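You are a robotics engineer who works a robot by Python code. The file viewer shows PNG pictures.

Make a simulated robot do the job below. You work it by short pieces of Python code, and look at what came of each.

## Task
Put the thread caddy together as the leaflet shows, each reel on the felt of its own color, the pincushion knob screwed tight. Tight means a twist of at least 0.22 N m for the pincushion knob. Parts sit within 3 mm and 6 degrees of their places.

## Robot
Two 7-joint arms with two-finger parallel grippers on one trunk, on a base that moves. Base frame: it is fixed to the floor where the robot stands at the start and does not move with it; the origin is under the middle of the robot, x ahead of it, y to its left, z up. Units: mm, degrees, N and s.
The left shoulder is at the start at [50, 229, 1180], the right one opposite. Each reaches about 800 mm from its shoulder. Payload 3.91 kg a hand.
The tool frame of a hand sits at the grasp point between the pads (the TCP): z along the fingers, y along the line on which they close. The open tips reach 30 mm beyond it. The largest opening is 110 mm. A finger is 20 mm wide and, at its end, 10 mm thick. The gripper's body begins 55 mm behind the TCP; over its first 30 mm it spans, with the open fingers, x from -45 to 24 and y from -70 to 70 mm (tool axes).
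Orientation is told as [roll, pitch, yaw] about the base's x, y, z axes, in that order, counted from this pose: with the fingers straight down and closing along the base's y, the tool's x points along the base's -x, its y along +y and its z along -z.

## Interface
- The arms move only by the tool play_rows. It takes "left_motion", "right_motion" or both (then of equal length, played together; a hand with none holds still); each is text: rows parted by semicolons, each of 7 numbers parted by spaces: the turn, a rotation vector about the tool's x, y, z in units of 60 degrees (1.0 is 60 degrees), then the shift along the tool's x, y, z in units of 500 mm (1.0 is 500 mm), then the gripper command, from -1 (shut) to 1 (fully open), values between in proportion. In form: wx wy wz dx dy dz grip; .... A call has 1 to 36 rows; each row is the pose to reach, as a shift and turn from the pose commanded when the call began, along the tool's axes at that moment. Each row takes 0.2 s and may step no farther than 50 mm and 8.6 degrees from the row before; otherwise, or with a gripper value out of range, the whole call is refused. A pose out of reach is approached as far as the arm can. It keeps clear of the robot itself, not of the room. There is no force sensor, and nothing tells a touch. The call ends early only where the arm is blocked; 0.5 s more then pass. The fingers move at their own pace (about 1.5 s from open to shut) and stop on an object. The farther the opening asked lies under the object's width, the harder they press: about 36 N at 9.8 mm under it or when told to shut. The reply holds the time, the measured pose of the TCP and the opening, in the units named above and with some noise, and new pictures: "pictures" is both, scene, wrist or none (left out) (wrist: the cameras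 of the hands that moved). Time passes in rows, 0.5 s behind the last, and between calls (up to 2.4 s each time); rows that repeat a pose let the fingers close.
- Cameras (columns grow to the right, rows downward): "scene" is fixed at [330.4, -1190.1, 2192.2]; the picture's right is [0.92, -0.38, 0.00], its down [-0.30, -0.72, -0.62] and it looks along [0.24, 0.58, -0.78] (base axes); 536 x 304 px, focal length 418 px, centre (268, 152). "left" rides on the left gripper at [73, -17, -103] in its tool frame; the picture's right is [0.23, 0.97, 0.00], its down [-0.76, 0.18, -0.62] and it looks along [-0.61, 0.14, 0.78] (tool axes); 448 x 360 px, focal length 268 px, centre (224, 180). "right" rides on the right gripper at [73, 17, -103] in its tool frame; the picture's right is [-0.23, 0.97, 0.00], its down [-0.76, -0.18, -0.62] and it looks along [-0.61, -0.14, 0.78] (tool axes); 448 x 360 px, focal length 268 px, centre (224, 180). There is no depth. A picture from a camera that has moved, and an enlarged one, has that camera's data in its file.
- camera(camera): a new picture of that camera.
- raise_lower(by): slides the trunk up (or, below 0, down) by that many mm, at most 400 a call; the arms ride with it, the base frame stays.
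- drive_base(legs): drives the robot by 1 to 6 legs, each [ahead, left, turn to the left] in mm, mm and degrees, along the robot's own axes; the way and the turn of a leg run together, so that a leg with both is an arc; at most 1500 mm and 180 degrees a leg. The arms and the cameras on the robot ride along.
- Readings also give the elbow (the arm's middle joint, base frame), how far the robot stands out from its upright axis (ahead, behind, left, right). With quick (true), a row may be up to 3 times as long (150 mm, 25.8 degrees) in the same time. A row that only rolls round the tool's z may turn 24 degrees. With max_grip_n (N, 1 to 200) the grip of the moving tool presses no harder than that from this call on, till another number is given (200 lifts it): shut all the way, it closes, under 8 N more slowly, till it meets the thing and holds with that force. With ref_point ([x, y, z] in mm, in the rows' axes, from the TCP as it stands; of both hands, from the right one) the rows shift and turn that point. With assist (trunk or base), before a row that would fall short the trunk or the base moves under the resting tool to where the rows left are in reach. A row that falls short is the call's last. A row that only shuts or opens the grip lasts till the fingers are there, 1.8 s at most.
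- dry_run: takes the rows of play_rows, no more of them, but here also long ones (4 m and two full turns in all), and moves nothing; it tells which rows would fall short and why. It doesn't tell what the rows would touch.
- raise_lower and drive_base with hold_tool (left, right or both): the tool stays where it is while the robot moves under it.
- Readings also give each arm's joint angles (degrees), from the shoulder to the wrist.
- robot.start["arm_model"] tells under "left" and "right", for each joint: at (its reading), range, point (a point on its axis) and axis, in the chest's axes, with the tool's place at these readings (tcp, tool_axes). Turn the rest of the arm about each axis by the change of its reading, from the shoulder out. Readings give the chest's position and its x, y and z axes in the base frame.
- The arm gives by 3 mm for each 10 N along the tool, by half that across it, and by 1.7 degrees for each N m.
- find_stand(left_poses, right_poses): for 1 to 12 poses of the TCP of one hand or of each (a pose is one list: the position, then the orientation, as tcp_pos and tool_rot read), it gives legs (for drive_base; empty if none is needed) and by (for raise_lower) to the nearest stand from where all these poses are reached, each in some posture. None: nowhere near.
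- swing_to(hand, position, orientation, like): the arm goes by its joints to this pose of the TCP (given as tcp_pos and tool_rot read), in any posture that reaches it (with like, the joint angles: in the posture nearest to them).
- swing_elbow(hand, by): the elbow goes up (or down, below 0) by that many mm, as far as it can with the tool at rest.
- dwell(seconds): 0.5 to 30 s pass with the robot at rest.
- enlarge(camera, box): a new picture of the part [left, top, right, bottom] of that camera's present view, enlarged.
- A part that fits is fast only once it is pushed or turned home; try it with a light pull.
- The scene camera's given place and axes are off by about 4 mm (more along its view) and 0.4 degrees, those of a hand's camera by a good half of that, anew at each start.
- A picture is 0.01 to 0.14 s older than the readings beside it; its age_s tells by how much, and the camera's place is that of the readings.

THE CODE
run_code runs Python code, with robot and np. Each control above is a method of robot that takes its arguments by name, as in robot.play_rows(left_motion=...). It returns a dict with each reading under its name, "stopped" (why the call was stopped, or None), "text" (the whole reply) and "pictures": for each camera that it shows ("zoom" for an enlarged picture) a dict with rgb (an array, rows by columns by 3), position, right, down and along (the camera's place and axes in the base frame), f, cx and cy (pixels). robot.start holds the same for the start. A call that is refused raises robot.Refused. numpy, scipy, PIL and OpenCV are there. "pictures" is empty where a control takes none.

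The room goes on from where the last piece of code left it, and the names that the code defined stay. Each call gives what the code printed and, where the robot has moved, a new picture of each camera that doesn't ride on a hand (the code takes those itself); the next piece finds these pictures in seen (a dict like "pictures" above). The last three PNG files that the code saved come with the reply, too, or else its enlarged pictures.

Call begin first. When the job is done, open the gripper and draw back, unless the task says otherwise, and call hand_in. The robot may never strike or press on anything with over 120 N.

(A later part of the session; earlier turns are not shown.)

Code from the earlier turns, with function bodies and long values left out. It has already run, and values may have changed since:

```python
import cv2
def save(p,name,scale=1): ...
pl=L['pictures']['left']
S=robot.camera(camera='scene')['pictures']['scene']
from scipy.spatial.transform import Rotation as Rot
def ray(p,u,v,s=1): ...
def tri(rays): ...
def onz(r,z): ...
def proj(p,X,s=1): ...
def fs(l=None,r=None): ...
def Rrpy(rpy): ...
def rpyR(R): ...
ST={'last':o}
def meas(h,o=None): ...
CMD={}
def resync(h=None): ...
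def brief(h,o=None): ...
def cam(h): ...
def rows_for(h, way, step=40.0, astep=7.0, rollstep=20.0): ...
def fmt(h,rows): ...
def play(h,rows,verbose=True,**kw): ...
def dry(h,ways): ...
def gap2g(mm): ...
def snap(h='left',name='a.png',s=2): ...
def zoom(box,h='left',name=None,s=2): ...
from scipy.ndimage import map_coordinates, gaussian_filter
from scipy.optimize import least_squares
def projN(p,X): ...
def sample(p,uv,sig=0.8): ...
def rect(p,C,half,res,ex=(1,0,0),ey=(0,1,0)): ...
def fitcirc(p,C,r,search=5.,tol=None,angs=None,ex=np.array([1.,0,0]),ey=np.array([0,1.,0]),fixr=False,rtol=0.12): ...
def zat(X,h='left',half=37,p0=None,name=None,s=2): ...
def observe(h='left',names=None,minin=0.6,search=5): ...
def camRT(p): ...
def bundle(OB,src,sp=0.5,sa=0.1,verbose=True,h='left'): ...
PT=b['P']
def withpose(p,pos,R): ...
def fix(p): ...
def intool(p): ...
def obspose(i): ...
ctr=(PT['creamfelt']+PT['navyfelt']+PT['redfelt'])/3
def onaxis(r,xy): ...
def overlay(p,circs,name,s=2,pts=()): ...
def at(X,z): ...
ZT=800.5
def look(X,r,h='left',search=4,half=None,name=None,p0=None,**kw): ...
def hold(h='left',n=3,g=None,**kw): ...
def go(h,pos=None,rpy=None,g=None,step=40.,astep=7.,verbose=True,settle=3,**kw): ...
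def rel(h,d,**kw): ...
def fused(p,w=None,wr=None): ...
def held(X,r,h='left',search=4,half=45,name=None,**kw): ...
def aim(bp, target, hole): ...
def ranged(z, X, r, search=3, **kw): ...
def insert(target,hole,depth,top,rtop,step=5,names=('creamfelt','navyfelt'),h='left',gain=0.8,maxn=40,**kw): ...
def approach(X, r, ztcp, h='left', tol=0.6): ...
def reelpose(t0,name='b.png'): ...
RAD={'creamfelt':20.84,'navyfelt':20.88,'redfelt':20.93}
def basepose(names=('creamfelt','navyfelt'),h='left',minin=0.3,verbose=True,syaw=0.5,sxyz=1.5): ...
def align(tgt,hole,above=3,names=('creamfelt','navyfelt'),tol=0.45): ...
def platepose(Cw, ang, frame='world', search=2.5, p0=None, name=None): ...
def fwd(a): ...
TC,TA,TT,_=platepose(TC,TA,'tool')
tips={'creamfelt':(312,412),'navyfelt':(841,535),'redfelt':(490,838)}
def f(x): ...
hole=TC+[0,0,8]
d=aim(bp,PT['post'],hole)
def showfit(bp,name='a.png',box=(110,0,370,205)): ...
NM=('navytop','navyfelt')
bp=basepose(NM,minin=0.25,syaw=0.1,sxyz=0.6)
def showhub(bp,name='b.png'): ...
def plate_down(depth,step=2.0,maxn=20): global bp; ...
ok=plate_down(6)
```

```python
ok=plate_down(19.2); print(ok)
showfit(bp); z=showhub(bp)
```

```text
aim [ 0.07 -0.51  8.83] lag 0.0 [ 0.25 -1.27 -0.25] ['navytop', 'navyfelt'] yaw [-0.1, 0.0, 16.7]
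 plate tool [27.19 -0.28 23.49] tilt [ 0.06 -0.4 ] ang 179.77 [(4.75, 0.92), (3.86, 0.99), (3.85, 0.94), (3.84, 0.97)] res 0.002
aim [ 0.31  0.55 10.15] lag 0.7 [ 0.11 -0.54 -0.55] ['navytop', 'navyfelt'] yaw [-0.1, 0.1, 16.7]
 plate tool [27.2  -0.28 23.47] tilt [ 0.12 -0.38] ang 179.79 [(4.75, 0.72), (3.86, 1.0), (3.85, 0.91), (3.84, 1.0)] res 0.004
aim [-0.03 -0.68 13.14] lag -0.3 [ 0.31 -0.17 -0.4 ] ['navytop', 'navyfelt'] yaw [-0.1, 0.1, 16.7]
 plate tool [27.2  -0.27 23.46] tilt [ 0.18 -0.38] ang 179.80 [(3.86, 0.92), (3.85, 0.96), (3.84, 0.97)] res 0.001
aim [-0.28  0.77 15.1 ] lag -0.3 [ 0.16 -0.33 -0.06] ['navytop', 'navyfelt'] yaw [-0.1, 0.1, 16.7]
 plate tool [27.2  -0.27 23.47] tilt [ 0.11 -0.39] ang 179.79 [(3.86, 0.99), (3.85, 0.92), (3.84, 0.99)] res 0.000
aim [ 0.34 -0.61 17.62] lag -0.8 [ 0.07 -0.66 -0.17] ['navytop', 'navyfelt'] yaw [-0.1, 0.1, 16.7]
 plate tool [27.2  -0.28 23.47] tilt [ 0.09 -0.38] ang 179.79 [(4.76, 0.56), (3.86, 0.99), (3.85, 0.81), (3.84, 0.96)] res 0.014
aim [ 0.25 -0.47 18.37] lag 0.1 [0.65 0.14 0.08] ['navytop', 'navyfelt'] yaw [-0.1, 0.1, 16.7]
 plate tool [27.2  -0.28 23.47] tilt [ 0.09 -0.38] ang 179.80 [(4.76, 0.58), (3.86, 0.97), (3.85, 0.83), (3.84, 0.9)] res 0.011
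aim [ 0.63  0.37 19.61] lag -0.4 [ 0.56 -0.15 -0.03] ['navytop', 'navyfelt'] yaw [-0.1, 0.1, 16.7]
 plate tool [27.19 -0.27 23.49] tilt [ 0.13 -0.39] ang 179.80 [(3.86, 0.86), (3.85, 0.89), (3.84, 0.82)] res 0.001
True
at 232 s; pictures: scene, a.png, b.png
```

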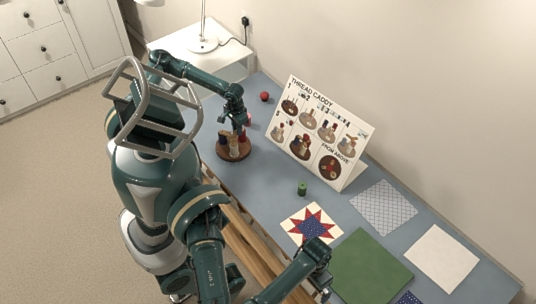

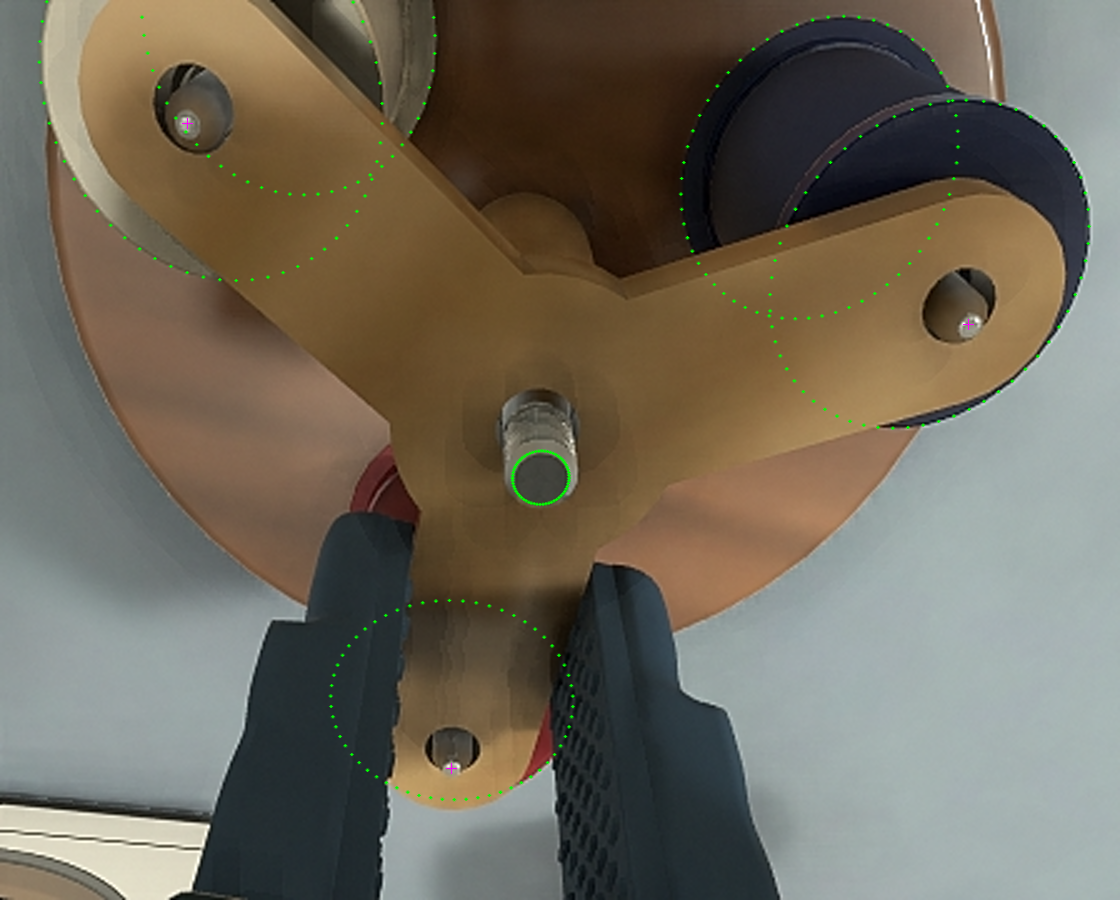

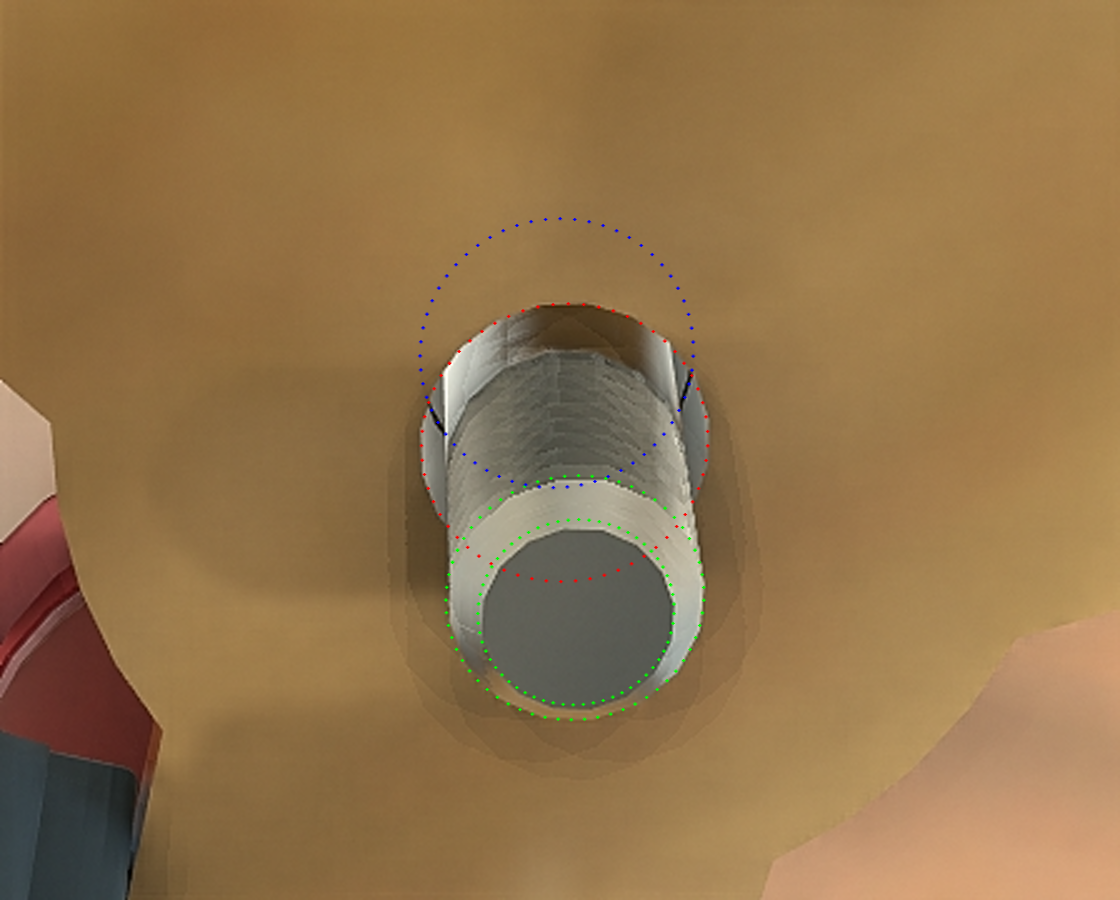

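```python
hold(n=4,g=gap2g(34),verbose=False)
platepose(TC,TA,'tool',search=1.5)
rel('left',[0,0,25],step=8,settle=0); rel('left',[0,0,35],step=25)
go('left',[612,-80,975],[0,0,16.8],g=gap2g(80))
pc,pa,_,q0=platepose(at(ctr,892.7),16.82)
bp=basepose(('creamfelt','navyfelt')); print(pc-bp['d']-ctr)
zr2=zoom([130,0,320,190],name='a.png',s=2.5)
# knob from earlier pictures
fs(l=[[855,137,835,0,0,0],[855,137,950,0,0,0]])
```

```text
plate tool [27.08 -0.25 23.52] tilt [ 0.02 -0.05] ang 179.82 [(3.85, 0.84), (3.84, 0.88), (3.85, 0.79)] res 0.000
left pos [652.6, -69.9, 942.7] rot [-0.1, 0.0, 16.7] gap 34.1 J [92.0, 49.3, -102.2, 107.7, -91.9, 79.3, -119.6] stop None
  err [ 0.23 -0.65  0.73] [-0.1  -0.03  0.1 ]
left pos [650.4, -69.4, 976.7] rot [-0.1, 0.1, 16.7] gap 34.1 J [95.2, 50.1, -99.8, 108.6, -88.5, 83.3, -119.8] stop None
  err [-1.97 -0.15 -0.27] [-0.12  0.07  0.1 ]
left pos [608.5, -79.8, 974.0] rot [-0.2, -0.1, 16.7] gap 79.9 J [94.9, 54.6, -100.0, 118.7, -90.3, 83.3, -114.1] stop None
  err [-3.5  0.2 -1. ] [-0.16 -0.15 -0.1 ]
 plate world [624.89 -76.35 893.03] tilt [ 0. -0.] ang 16.95 [(3.83, 0.86), (3.85, 0.91), (3.85, 0.94)] res 0.001
 base shift seen [-0.44  0.02  0.46  0.1 ] ['creamfelt', 'navyfelt'] [(21.0, 0.57), (20.92, 0.66)]
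[-0.6  -0.48 67.7 ]
legs: [[-75.0, 225.0, 0.0], [0.0, 0.0, -60.0]]
by: -100.0
at 237 s; pictures: scene, a.png
```

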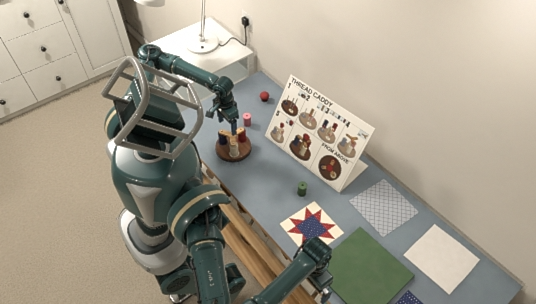

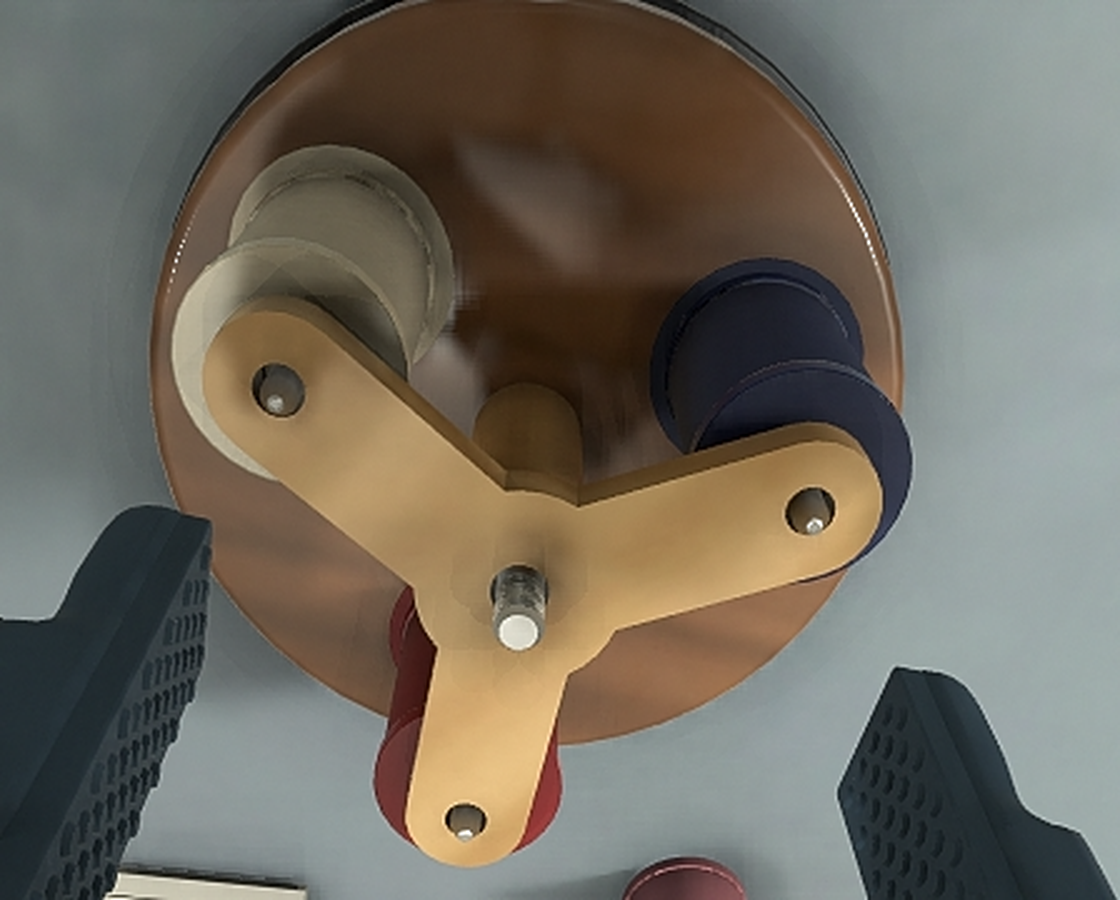

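```python
print('lamp switch',tri([ray(S,405,94,2),ray(pl,830,488,2)]))
print('unit corner',tri([ray(S,376,168,2),ray(pl,697,320,2)]))
go('left',[610,-85,1030],[0,0,30])
print(ST['last']['left_elbow'])
o=robot.drive_base(legs=[[-15,0,0],[0,0,-39.5]]); ST['last']=o; print(o['text'])
```

```text
lamp switch (array([676.79, 510.02, 896.8 ]), [2.5063815093980444, 2.5063815093982167])
unit corner (array([540.18, 300.46, 868.92]), [1.8353375874415205, 1.835337587441431])
left pos [607.0, -84.4, 1028.7] rot [-0.3, -0.1, 30.0] gap 79.9 J [101.7, 54.5, -97.0, 119.1, -82.9, 88.7, -100.5] stop None
  err [-3.   0.6 -1.3] [-0.21 -0.24 -0.  ]
[396.0, 134.8, 1220.8]
time_s: 240.2
left_tcp_pos: [709.3, -371.0, 1028.9]
left_tool_rot: [-0.1, -0.1, -10.4]
left_finger_gap: 79.9
left_joint angles: [101.7, 54.3, -97.0, 119.0, -82.9, 88.8, -100.5]
left_elbow: [688.2, -69.4, 1222.6]
right_tcp_pos: [256.4, -928.6, 1018.6]
right_tool_rot: [0.1, -0.1, -25.4]
right_finger_gap: 109.9
right_joint angles: [84.3, 117.8, -81.1, 125.3, -85.6, 91.4, -172.4]
right_elbow: [-25.4, -816.0, 1200.1]
trunk travel left (down, up): [-405.0, 98.0]
robot x, y, heading: [270.0, -391.0, -25.4]
stands out: [440.0, 295.0, 531.0, 570.0]
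chest position: [267.8, -387.6, 1185.4]
chest axes: [[0.9018, -0.4322, 0.0001], [0.4322, 0.9018, 0.0002], [-0.0002, -0.0002, 1.0]]
at 240 s; pictures: scene
```

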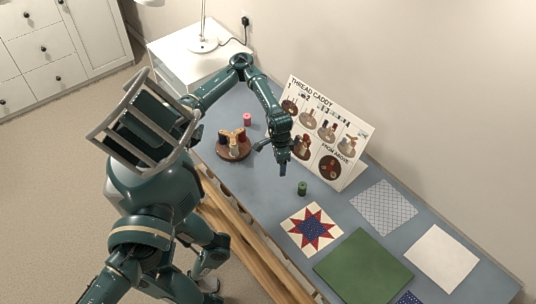

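```python
o=robot.drive_base(legs=[[-193,229,0]]); ST['last']=o; resync(); print(o['text'])
dry('left',[([780,120,1000],[0,0,0]),([855,137,940],[0,0,0]),([855,137,835],[0,0,0])])
```

```text
time_s: 242.9
left_tcp_pos: [638.5, -84.4, 1029.1]
left_tool_rot: [-0.2, -0.1, -10.7]
left_finger_gap: 79.9
left_joint angles: [101.7, 54.4, -97.0, 119.0, -82.9, 88.7, -100.6]
left_elbow: [617.3, 217.9, 1222.4]
right_tcp_pos: [179.6, -638.6, 1019.0]
right_tool_rot: [0.0, 0.1, -25.9]
right_finger_gap: 109.9
right_joint angles: [84.2, 117.7, -81.1, 125.3, -85.6, 91.5, -172.3]
right_elbow: [-97.1, -526.4, 1199.7]
trunk travel left (down, up): [-405.0, 98.0]
robot x, y, heading: [191.3, -98.8, -25.9]
stands out: [440.0, 295.0, 531.0, 570.0]
chest position: [193.0, -99.7, 1186.2]
chest axes: [[0.8996, -0.4367, -0.0003], [0.4367, 0.8996, 0.0005], [0.0, -0.0006, 1.0]]
every row is in reach
at 243 s; pictures: scene
```

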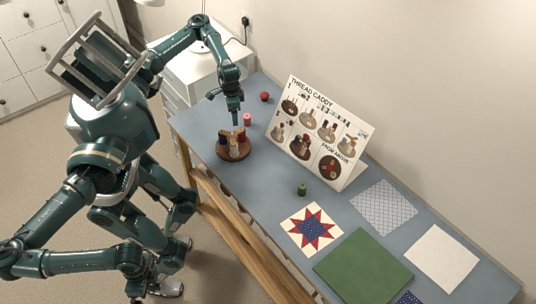

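```python
go('left',[700,80,1000],[0,0,10])
go('left',[790,128,915],[0,0,10])
k1=fix(snap(name='a.png'))
Xk=np.array([855,139,825.])
kz1=zat(Xk,'left',50,k1,name='b.png'); kz1=withpose(kz1,*k1['tool'])
go('left',[850,138,925],[0,0,10])
k2=fix(snap(name=None)); kz2=zat(Xk,'left',50,k2,name='c.png'); kz2=withpose(kz2,*k2['tool'])
```

```text
left pos [699.2, 81.1, 1001.7] rot [0.1, 0.0, 9.8] gap 79.9 J [97.6, 81.2, -97.0, 115.3, -88.8, 90.1, -110.3] stop None
  err [-0.8  1.1  1.7] [ 0.1   0.02 -0.2 ]
left pos [786.5, 131.3, 915.0] rot [0.1, 0.1, 9.8] gap 79.9 J [88.1, 75.2, -102.1, 90.7, -90.8, 76.1, -128.6] stop None
  err [-3.5  3.3  0. ] [ 0.08  0.12 -0.2 ]
left pos [849.5, 138.3, 926.7] rot [0.1, 0.1, 9.8] gap 79.9 J [89.3, 66.1, -103.0, 71.5, -86.0, 77.0, -139.3] stop None
  err [-0.5  0.3  1.7] [ 0.08  0.12 -0.2 ]
at 248 s; pictures: scene, a.png, b.png, c.png
```

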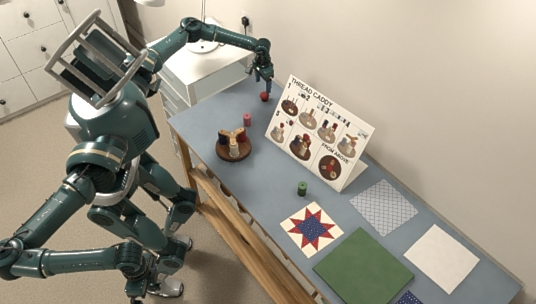

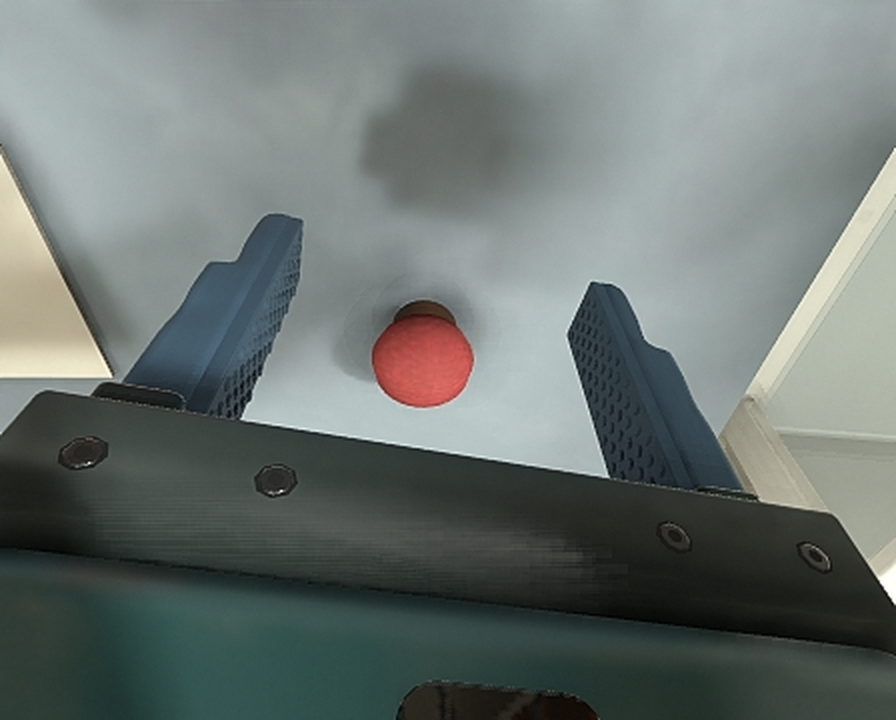

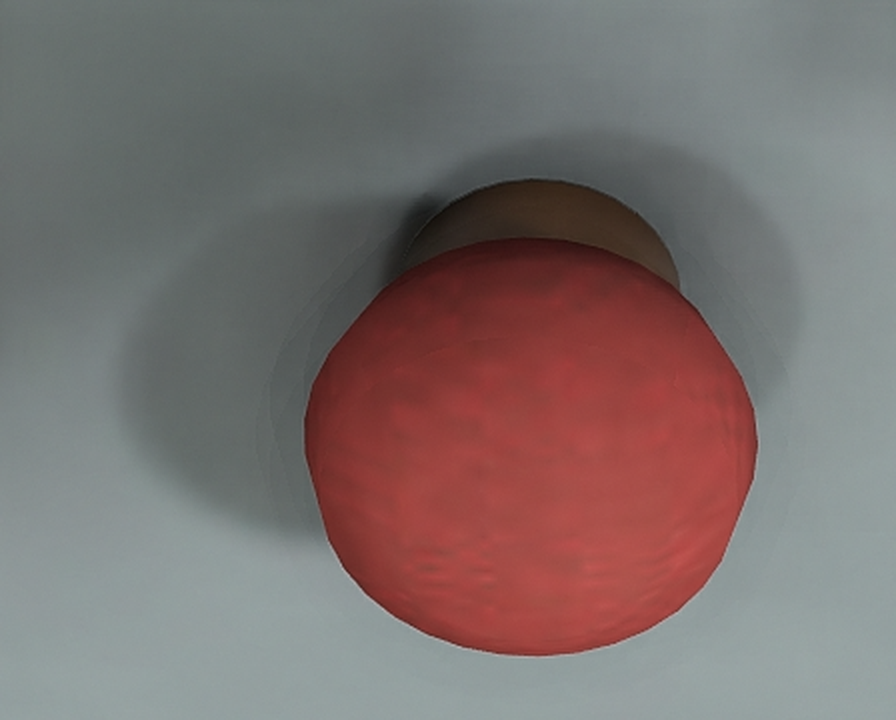

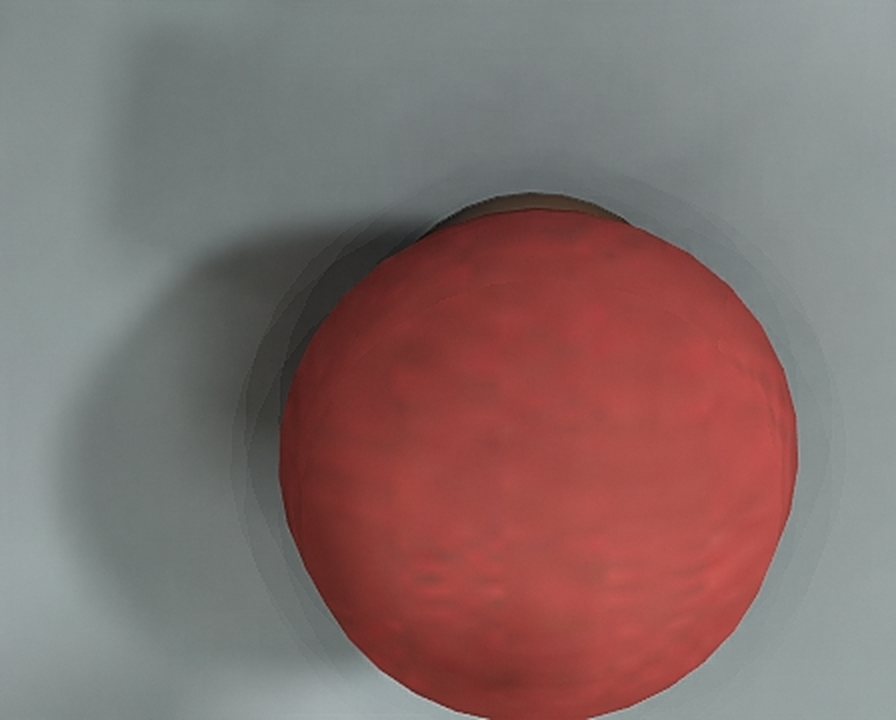

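```python
pts=[onz(ray(kz1,*uv,2),ZT) for uv in [(407,258),(430,220),(480,188),(537,178),(590,188),(640,218),(672,258)]]
pts=np.array(pts); s=least_squares(lambda x: np.linalg.norm(pts[:,:2]-x[:2],axis=1)-x[2],[855,139,15]); print(s.x,s.fun)
KB=np.array([s.x[0],s.x[1],ZT])
dry('left',[([750,135,930],[0,-35,5]),([750,135,875],[0,-35,5])])
go('left',[750,135,935],[0,-35,5])
go('left',[750,135,875],step=20)
k3=fix(snap(name='a.png')); kz3=zat(at(KB,825),'left',45,k3,name='b.png'); kz3=withpose(kz3,*k3['tool'])
```

```text
[860.34 150.67  15.56] [-0.07  0.04  0.06  0.08 -0.06 -0.18  0.14]
every row is in reach
left pos [749.7, 134.4, 935.9] rot [0.1, -35.2, 4.9] gap 79.9 J [86.8, 92.6, -106.8, 124.7, -137.7, 62.2, -101.3] stop None
  err [-0.3 -0.6  0.9] [ 0.1  -0.19 -0.04]
left pos [749.1, 134.9, 875.0] rot [0.1, -35.0, 4.9] gap 79.9 J [79.6, 87.5, -111.4, 119.6, -147.6, 55.3, -91.6] stop None
  err [-0.9 -0.1  0. ] [ 0.08  0.01 -0.04]
at 251 s; pictures: scene, a.png, b.png
```

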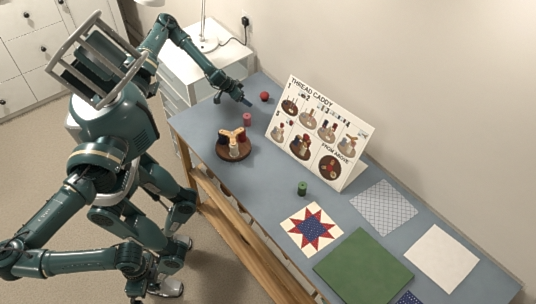

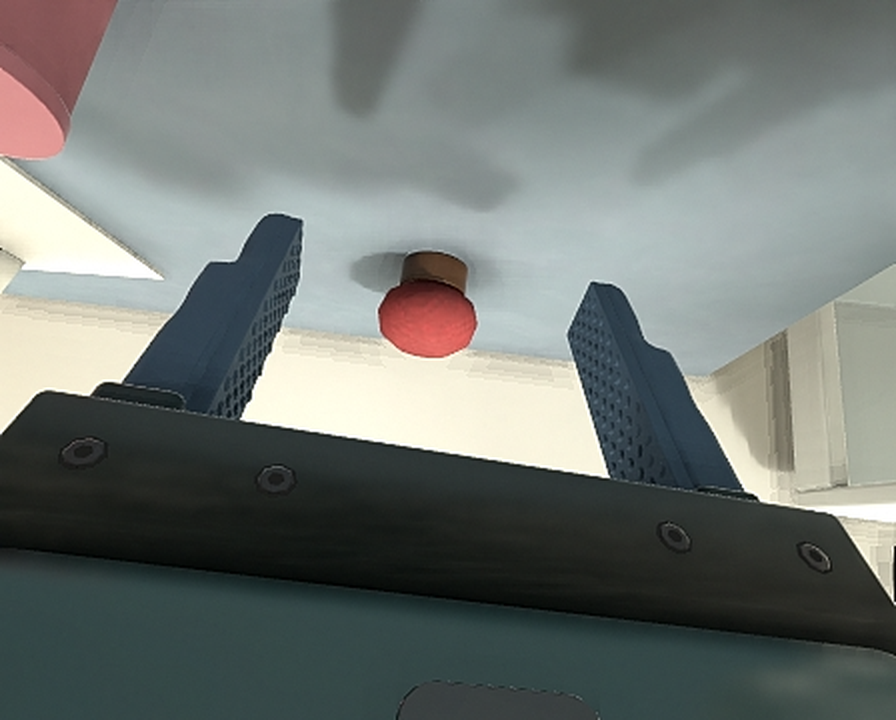

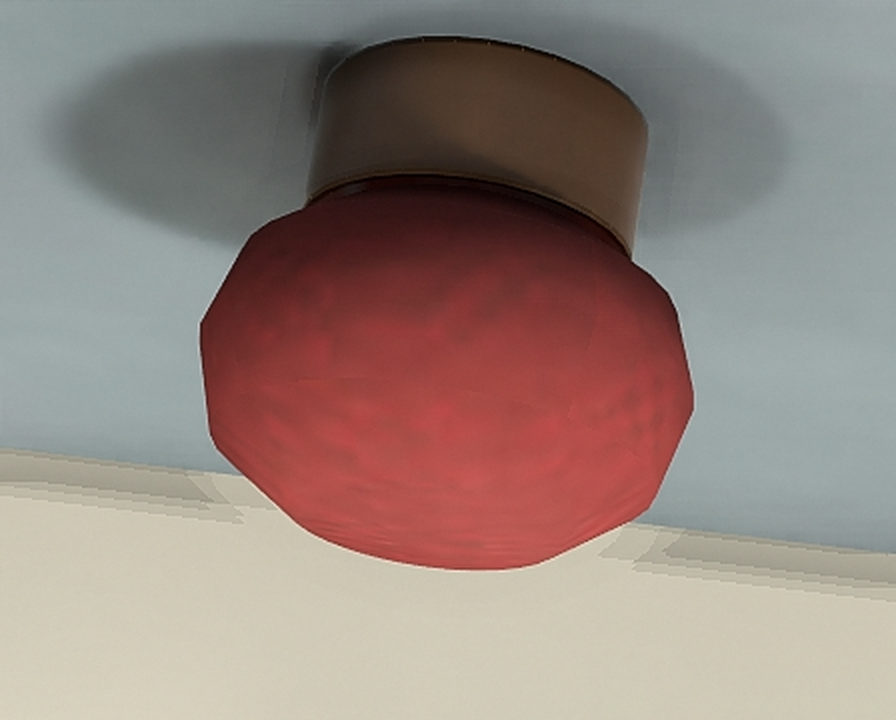

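```python
n_=KB-kz3['position']; n_[2]=0; n_/=np.linalg.norm(n_); l_=np.array([-n_[1],n_[0],0])
for uv in [(328,78),(648,128),(307,205),(633,260),(255,228),(670,293),(201,323),(694,402),(214,446),(652,511),(305,526),(540,563),(470,570)]:
    o_,d_=ray(kz3,*uv,2); X=o_+d_*((KB-o_)@n_)/(d_@n_); print(uv,'lat %.1f h %.1f'%((X-KB)@l_,X[2]-ZT))
circs=[(at(KB,ZT+h_),r_) for h_,r_ in [(0.5,15.3),(13.5,15.3),(28,22.5),(38,20)]]
overlay(kz3,circs,'a.png'); overlay(kz1,circs,'b.png'); overlay(kz2,circs,'c.png')
```

```text
(328, 78) lat -15.6 h -2.5
(648, 128) lat 15.9 h -2.7
(307, 205) lat -15.5 h 11.1
(633, 260) lat 16.1 h 11.4
(255, 228) lat -20.0 h 14.3
(670, 293) lat 20.0 h 14.2
(201, 323) lat -23.4 h 24.7
(694, 402) lat 23.6 h 24.9
(214, 446) lat -20.2 h 36.5
(652, 511) lat 20.9 h 36.3
(305, 526) lat -10.7 h 42.9
(540, 563) lat 11.2 h 43.0
(470, 570) lat 4.9 h 44.7
at 251 s; pictures: a.png, b.png, c.png
```

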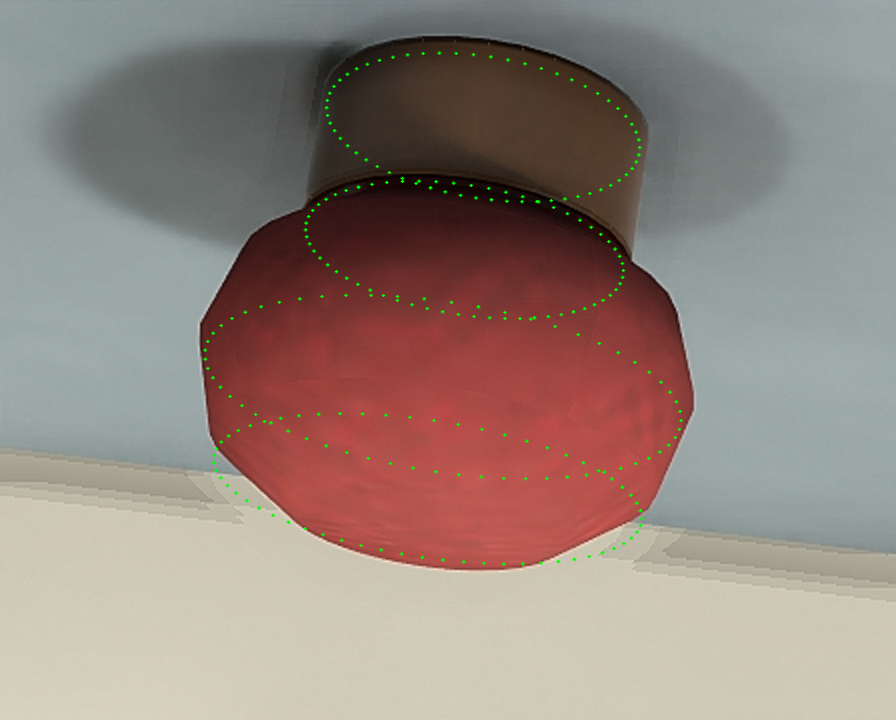

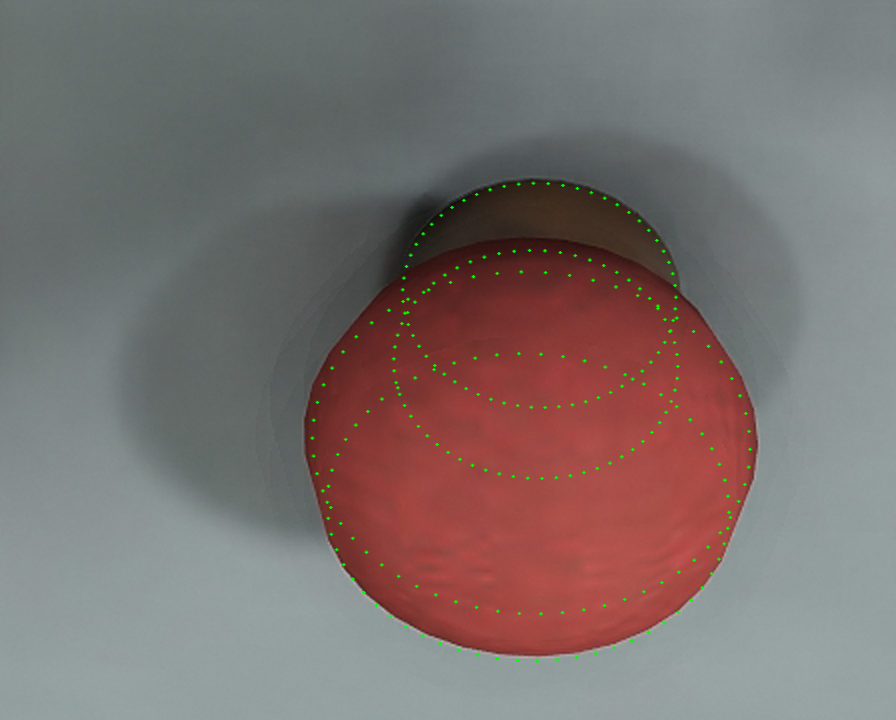

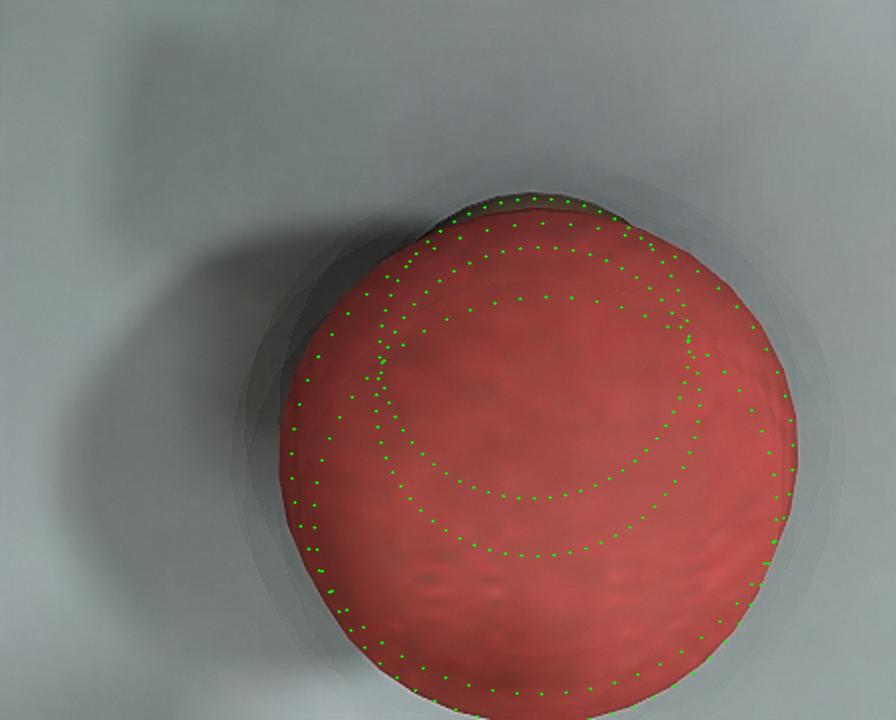

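```python
KV=[kz1,kz2,kz3]
def kview(half=52,name=None):
    k=fix(snap(name=None)); z=zat(at(KB,825),'left',half,k,name=name); return withpose(z,*k['tool'])
go('left',[760,135,935],step=20,verbose=False)
go('left',[850,150,930],[0,0,10],verbose=False)
for yaw in (90,170,60,10):
    go('left',[KB[0]-3,KB[1],905] ,[0,0,yaw]) if yaw!=170 else go('left',[KB[0]-25,KB[1],925],[0,0,130])
    KV.append(kview(60))
def redcontour(z,thr=1.75):
    im=gaussian_filter(np.asarray(z['rgb'],float),(0.7,0.7,0)); m=((im[...,0]+4)/(im[...,1]+4)>thr).astype(np.uint8)
    m=cv2.morphologyEx(m,cv2.MORPH_OPEN,np.ones((3,3),np.uint8))
    cs,_=cv2.findContours(m,cv2.RETR_EXTERNAL,cv2.CHAIN_APPROX_NONE); c=max(cs,key=cv2.contourArea)[:,0,:].astype(float)+0.5
    H,W=m.shape; ok=(c[:,0]>2)&(c[:,0]<W-2)&(c[:,1]>2)&(c[:,1]<H-2)
    ctr_=c.mean(0); n=c-ctr_; n/=np.linalg.norm(n,axis=1)[:,None]
    return (c+0.5*n)[ok][::6]
TH=np.radians(np.arange(0,360,5.)); DIRS=np.stack([np.cos(np.radians(np.arange(0,360,2.))),np.sin(np.radians(np.arange(0,360,2.)))],1)
def sildist(z,pts,base,prof,R=np.eye(3)):
    X=np.concatenate([np.stack([r*np.cos(TH),r*np.sin(TH),np.full_like(TH,h)],1) for h,r in prof])@R.T+base
    uv=projN(z,X); sup=(uv@DIRS.T).max(0)
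    dist=(base-np.array(z['position']))@np.array(z['along'])
    return (pts@DIRS.T-sup).max(1)*dist/z['f']
CT=[redcontour(z) for z in KV]
prof0=np.array([(14,15),(16,20),(27,23.5),(38,20.5),(43,11),(45,0.1)])
def f(x):
    base=np.array([x[0],x[1],ZT]); prof=prof0+x[2:14].reshape(6,2); D=x[14:].reshape(-1,3)
    return np.r_[np.concatenate([sildist(z,c,base+d,prof)/0.3 for z,c,d in zip(KV,CT,D)]),x[2:14]/2,D.ravel()/0.4]
s=least_squares(f,np.r_[KB[:2],np.zeros(12),np.zeros(3*len(KV))],loss='soft_l1'); x=s.x
PROF=prof0+x[2:14].reshape(6,2); print(x[:2],PROF,x[14:].reshape(-1,3),np.std(s.fun)*0.3)
KB=np.array([x[0],x[1],ZT])
overlay(KV[-1],[(KB+x[-3:]+[0,0,h],r) for h,r in list(PROF)+[(0,16)]],'a.png')
overlay(KV[2],[(KB+x[20:23]+[0,0,h],r) for h,r in list(PROF)+[(0,16)]],'b.png')
```

```text
left pos [856.4, 152.2, 904.0] rot [0.2, 0.1, 89.8] gap 79.9 J [85.6, 65.0, -102.4, 66.8, -85.1, 74.2, -62.9] stop None
  err [-0.94  1.53 -1.  ] [-0.1  0.2 -0.2]
left pos [833.6, 152.1, 923.6] rot [-0.1, 0.1, 130.0] gap 79.9 J [87.6, 70.3, -101.0, 76.3, -87.7, 76.8, -18.2] stop None
  err [-1.74  1.43 -1.4 ] [-0.01 -0.14  0.  ]
left pos [855.4, 150.7, 904.8] rot [0.1, 0.1, 60.1] gap 79.9 J [84.2, 65.3, -100.3, 67.3, -86.1, 74.8, -92.3] stop None
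  err [-1.94  0.03 -0.2 ] [-0.04  0.14  0.1 ]
left pos [855.8, 150.0, 904.1] rot [0.1, 0.1, 9.9] gap 79.9 J [85.9, 65.1, -102.9, 67.1, -85.0, 74.1, -142.6] stop None
  err [-1.54 -0.67 -0.9 ] [ 0.08  0.12 -0.1 ]
[860.85 150.46] [[13.09 15.61]
 [18.66 21.04]
 [26.23 23.25]
 [35.18 20.84]
 [41.05 12.83]
 [44.94  0.08]] [[ 0.12  0.35  0.28]
 [-0.12 -0.    0.51]
 [-0.07  0.38 -0.24]
 [-0.29  0.03 -0.16]
 [ 0.06  0.03 -0.46]
 [ 0.24 -0.74 -0.01]
 [ 0.04 -0.31  0.05]] 0.11579998669937577
at 265 s; pictures: scene, a.png, b.png
```

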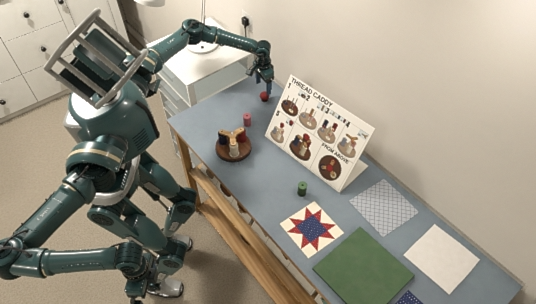

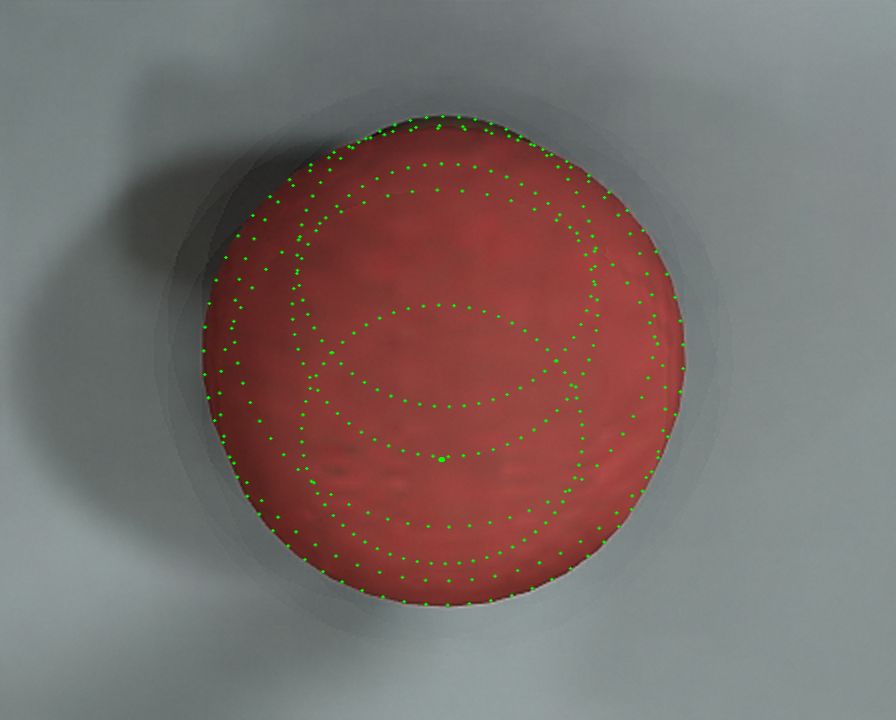

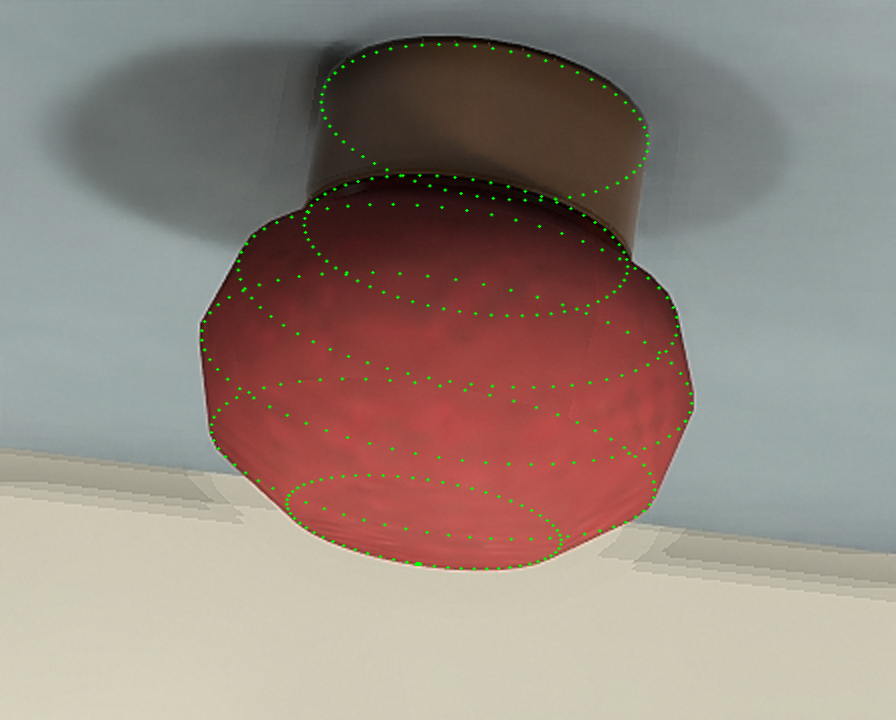

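```python
RT=np.diag([-1.,1,-1])
def knobtool(b0,name=None,tilt=False,box=None):
    z=intool(zoom(box or [160,80,290,215])); c=redcontour(z)
    def f(x):
        R=RT if not tilt else Rot.from_rotvec(np.radians([x[3],x[4],0])).as_matrix()@RT
        return sildist(z,c,x[:3],PROF,R)
    x=np.r_[b0,0,0] if tilt else np.array(b0,float)
    for fs_ in (1.0,0.3,0.12):
        s=least_squares(f,x,loss='cauchy',f_scale=fs_); x=s.x
    e=f(x); print(' knob in tool',x,'inl %.2f'%np.mean(abs(e)<0.25))
    R=RT if not tilt else Rot.from_rotvec(np.radians([x[3],x[4],0])).as_matrix()@RT
    if name: overlay(z,[(x[:3]+R@np.array([0,0,h]),r,(0,255,0),R[:,0],R[:,1]) for h,r in list(PROF)+[(-0.3,16)]],name,2.5)
    return x
mp=fused(snap(name=None))[0]
rel('left',[KB[0]-mp[0],KB[1]-mp[1],0],g=gap2g(66),verbose=False)
rel('left',[0,0,ZT+40-mp[2]],step=12)
for i in range(4):
    kb=knobtool([0,0,40],'a.png')
    if np.hypot(*kb[:2])<0.45 and abs(kb[2]-40)<1.5: break
    rel('left',0.8*CMD['left'][1]@(kb-[0,0,40]),verbose=False)
print(KB-fused(snap(name=None))[0])
```

```text
left pos [862.0, 149.8, 841.4] rot [0.1, 0.1, 9.9] gap 66.0 J [77.4, 60.0, -102.8, 59.1, -83.0, 66.5, -145.7] stop None
  err [-0.04 -0.63  0.09] [ 0.08  0.12 -0.1 ]
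 knob in tool [ 0.38  0.84 40.42] inl 0.99
 knob in tool [ 0.07 -0.53 40.64] inl 1.00
 knob in tool [-0.38  0.31 40.71] inl 0.99
 knob in tool [-0.45  0.3  39.75] inl 0.98
[ -0.34  -0.35 -39.95]
at 271 s; pictures: scene, a.png
```

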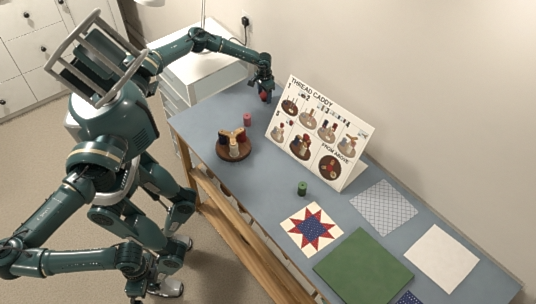

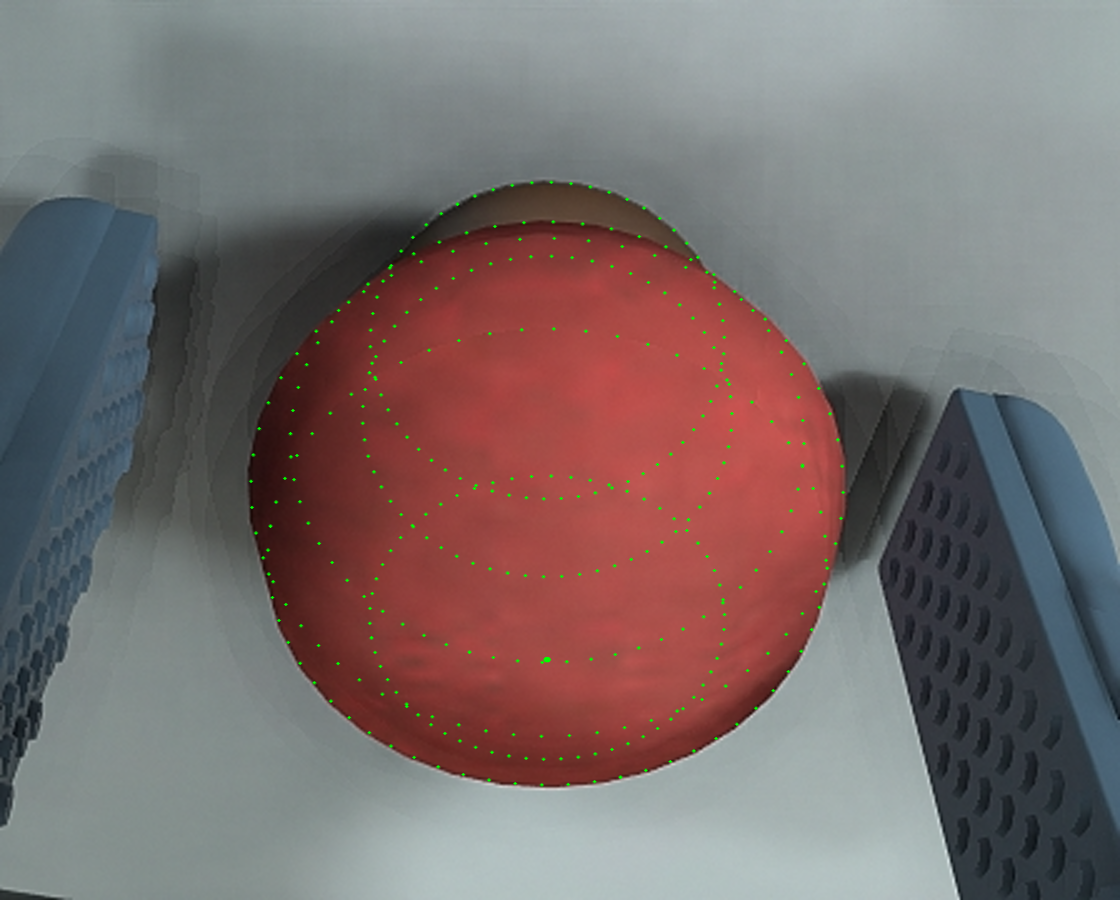

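```python
kb0=knobtool([0,0,40])
hold(n=1,g=-1,max_grip_n=18); hold(n=3,verbose=False)
kb=knobtool(kb0)
rel('left',[0,0,20],step=6,settle=0); rel('left',[0,0,100],step=20)
kb=knobtool(kb,'a.png'); knobtool(kb,tilt=True)
go('left',[720,60,1020],[0,0,20],step=25)
v=snap(name='b.png'); print(ST['last']['left_elbow'])
```

```text
knob in tool [ 0.11 -0.52 39.64] inl 1.00
left pos [860.9, 150.7, 841.0] rot [0.1, 0.1, 9.9] gap 43.9 J [77.3, 60.1, -102.7, 59.1, -83.0, 66.4, -145.8] stop None
  err [-1.3  -0.5   0.91] [ 0.08  0.12 -0.1 ]
 knob in tool [ 0.14 -0.06 39.74] inl 0.85
left pos [861.2, 151.5, 861.2] rot [0.1, 0.0, 9.9] gap 43.9 J [79.6, 61.7, -102.3, 61.5, -83.9, 68.9, -144.9] stop None
  err [-1.    0.3   1.11] [ 0.1   0.02 -0.1 ]
left pos [860.8, 153.8, 960.2] rot [0.1, 0.0, 10.0] gap 43.9 J [90.4, 66.4, -98.6, 67.9, -86.7, 82.4, -142.8] stop None
  err [-1.4   2.6   0.11] [0.1  0.02 0.  ]
 knob in tool [ 0.06 -0.03 39.85] inl 0.76
 knob in tool [ 0.29 -0.01 39.73 -0.    0.36] inl 0.75
left pos [719.5, 61.7, 1019.7] rot [0.0, 0.2, 20.1] gap 43.9 J [96.7, 76.2, -94.5, 110.0, -87.7, 91.4, -100.1] stop None
  err [-0.5  1.7 -0.3] [-0.07  0.19  0.1 ]
[551.5, 312.4, 1202.4]
at 278 s; pictures: scene, a.png, b.png
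```

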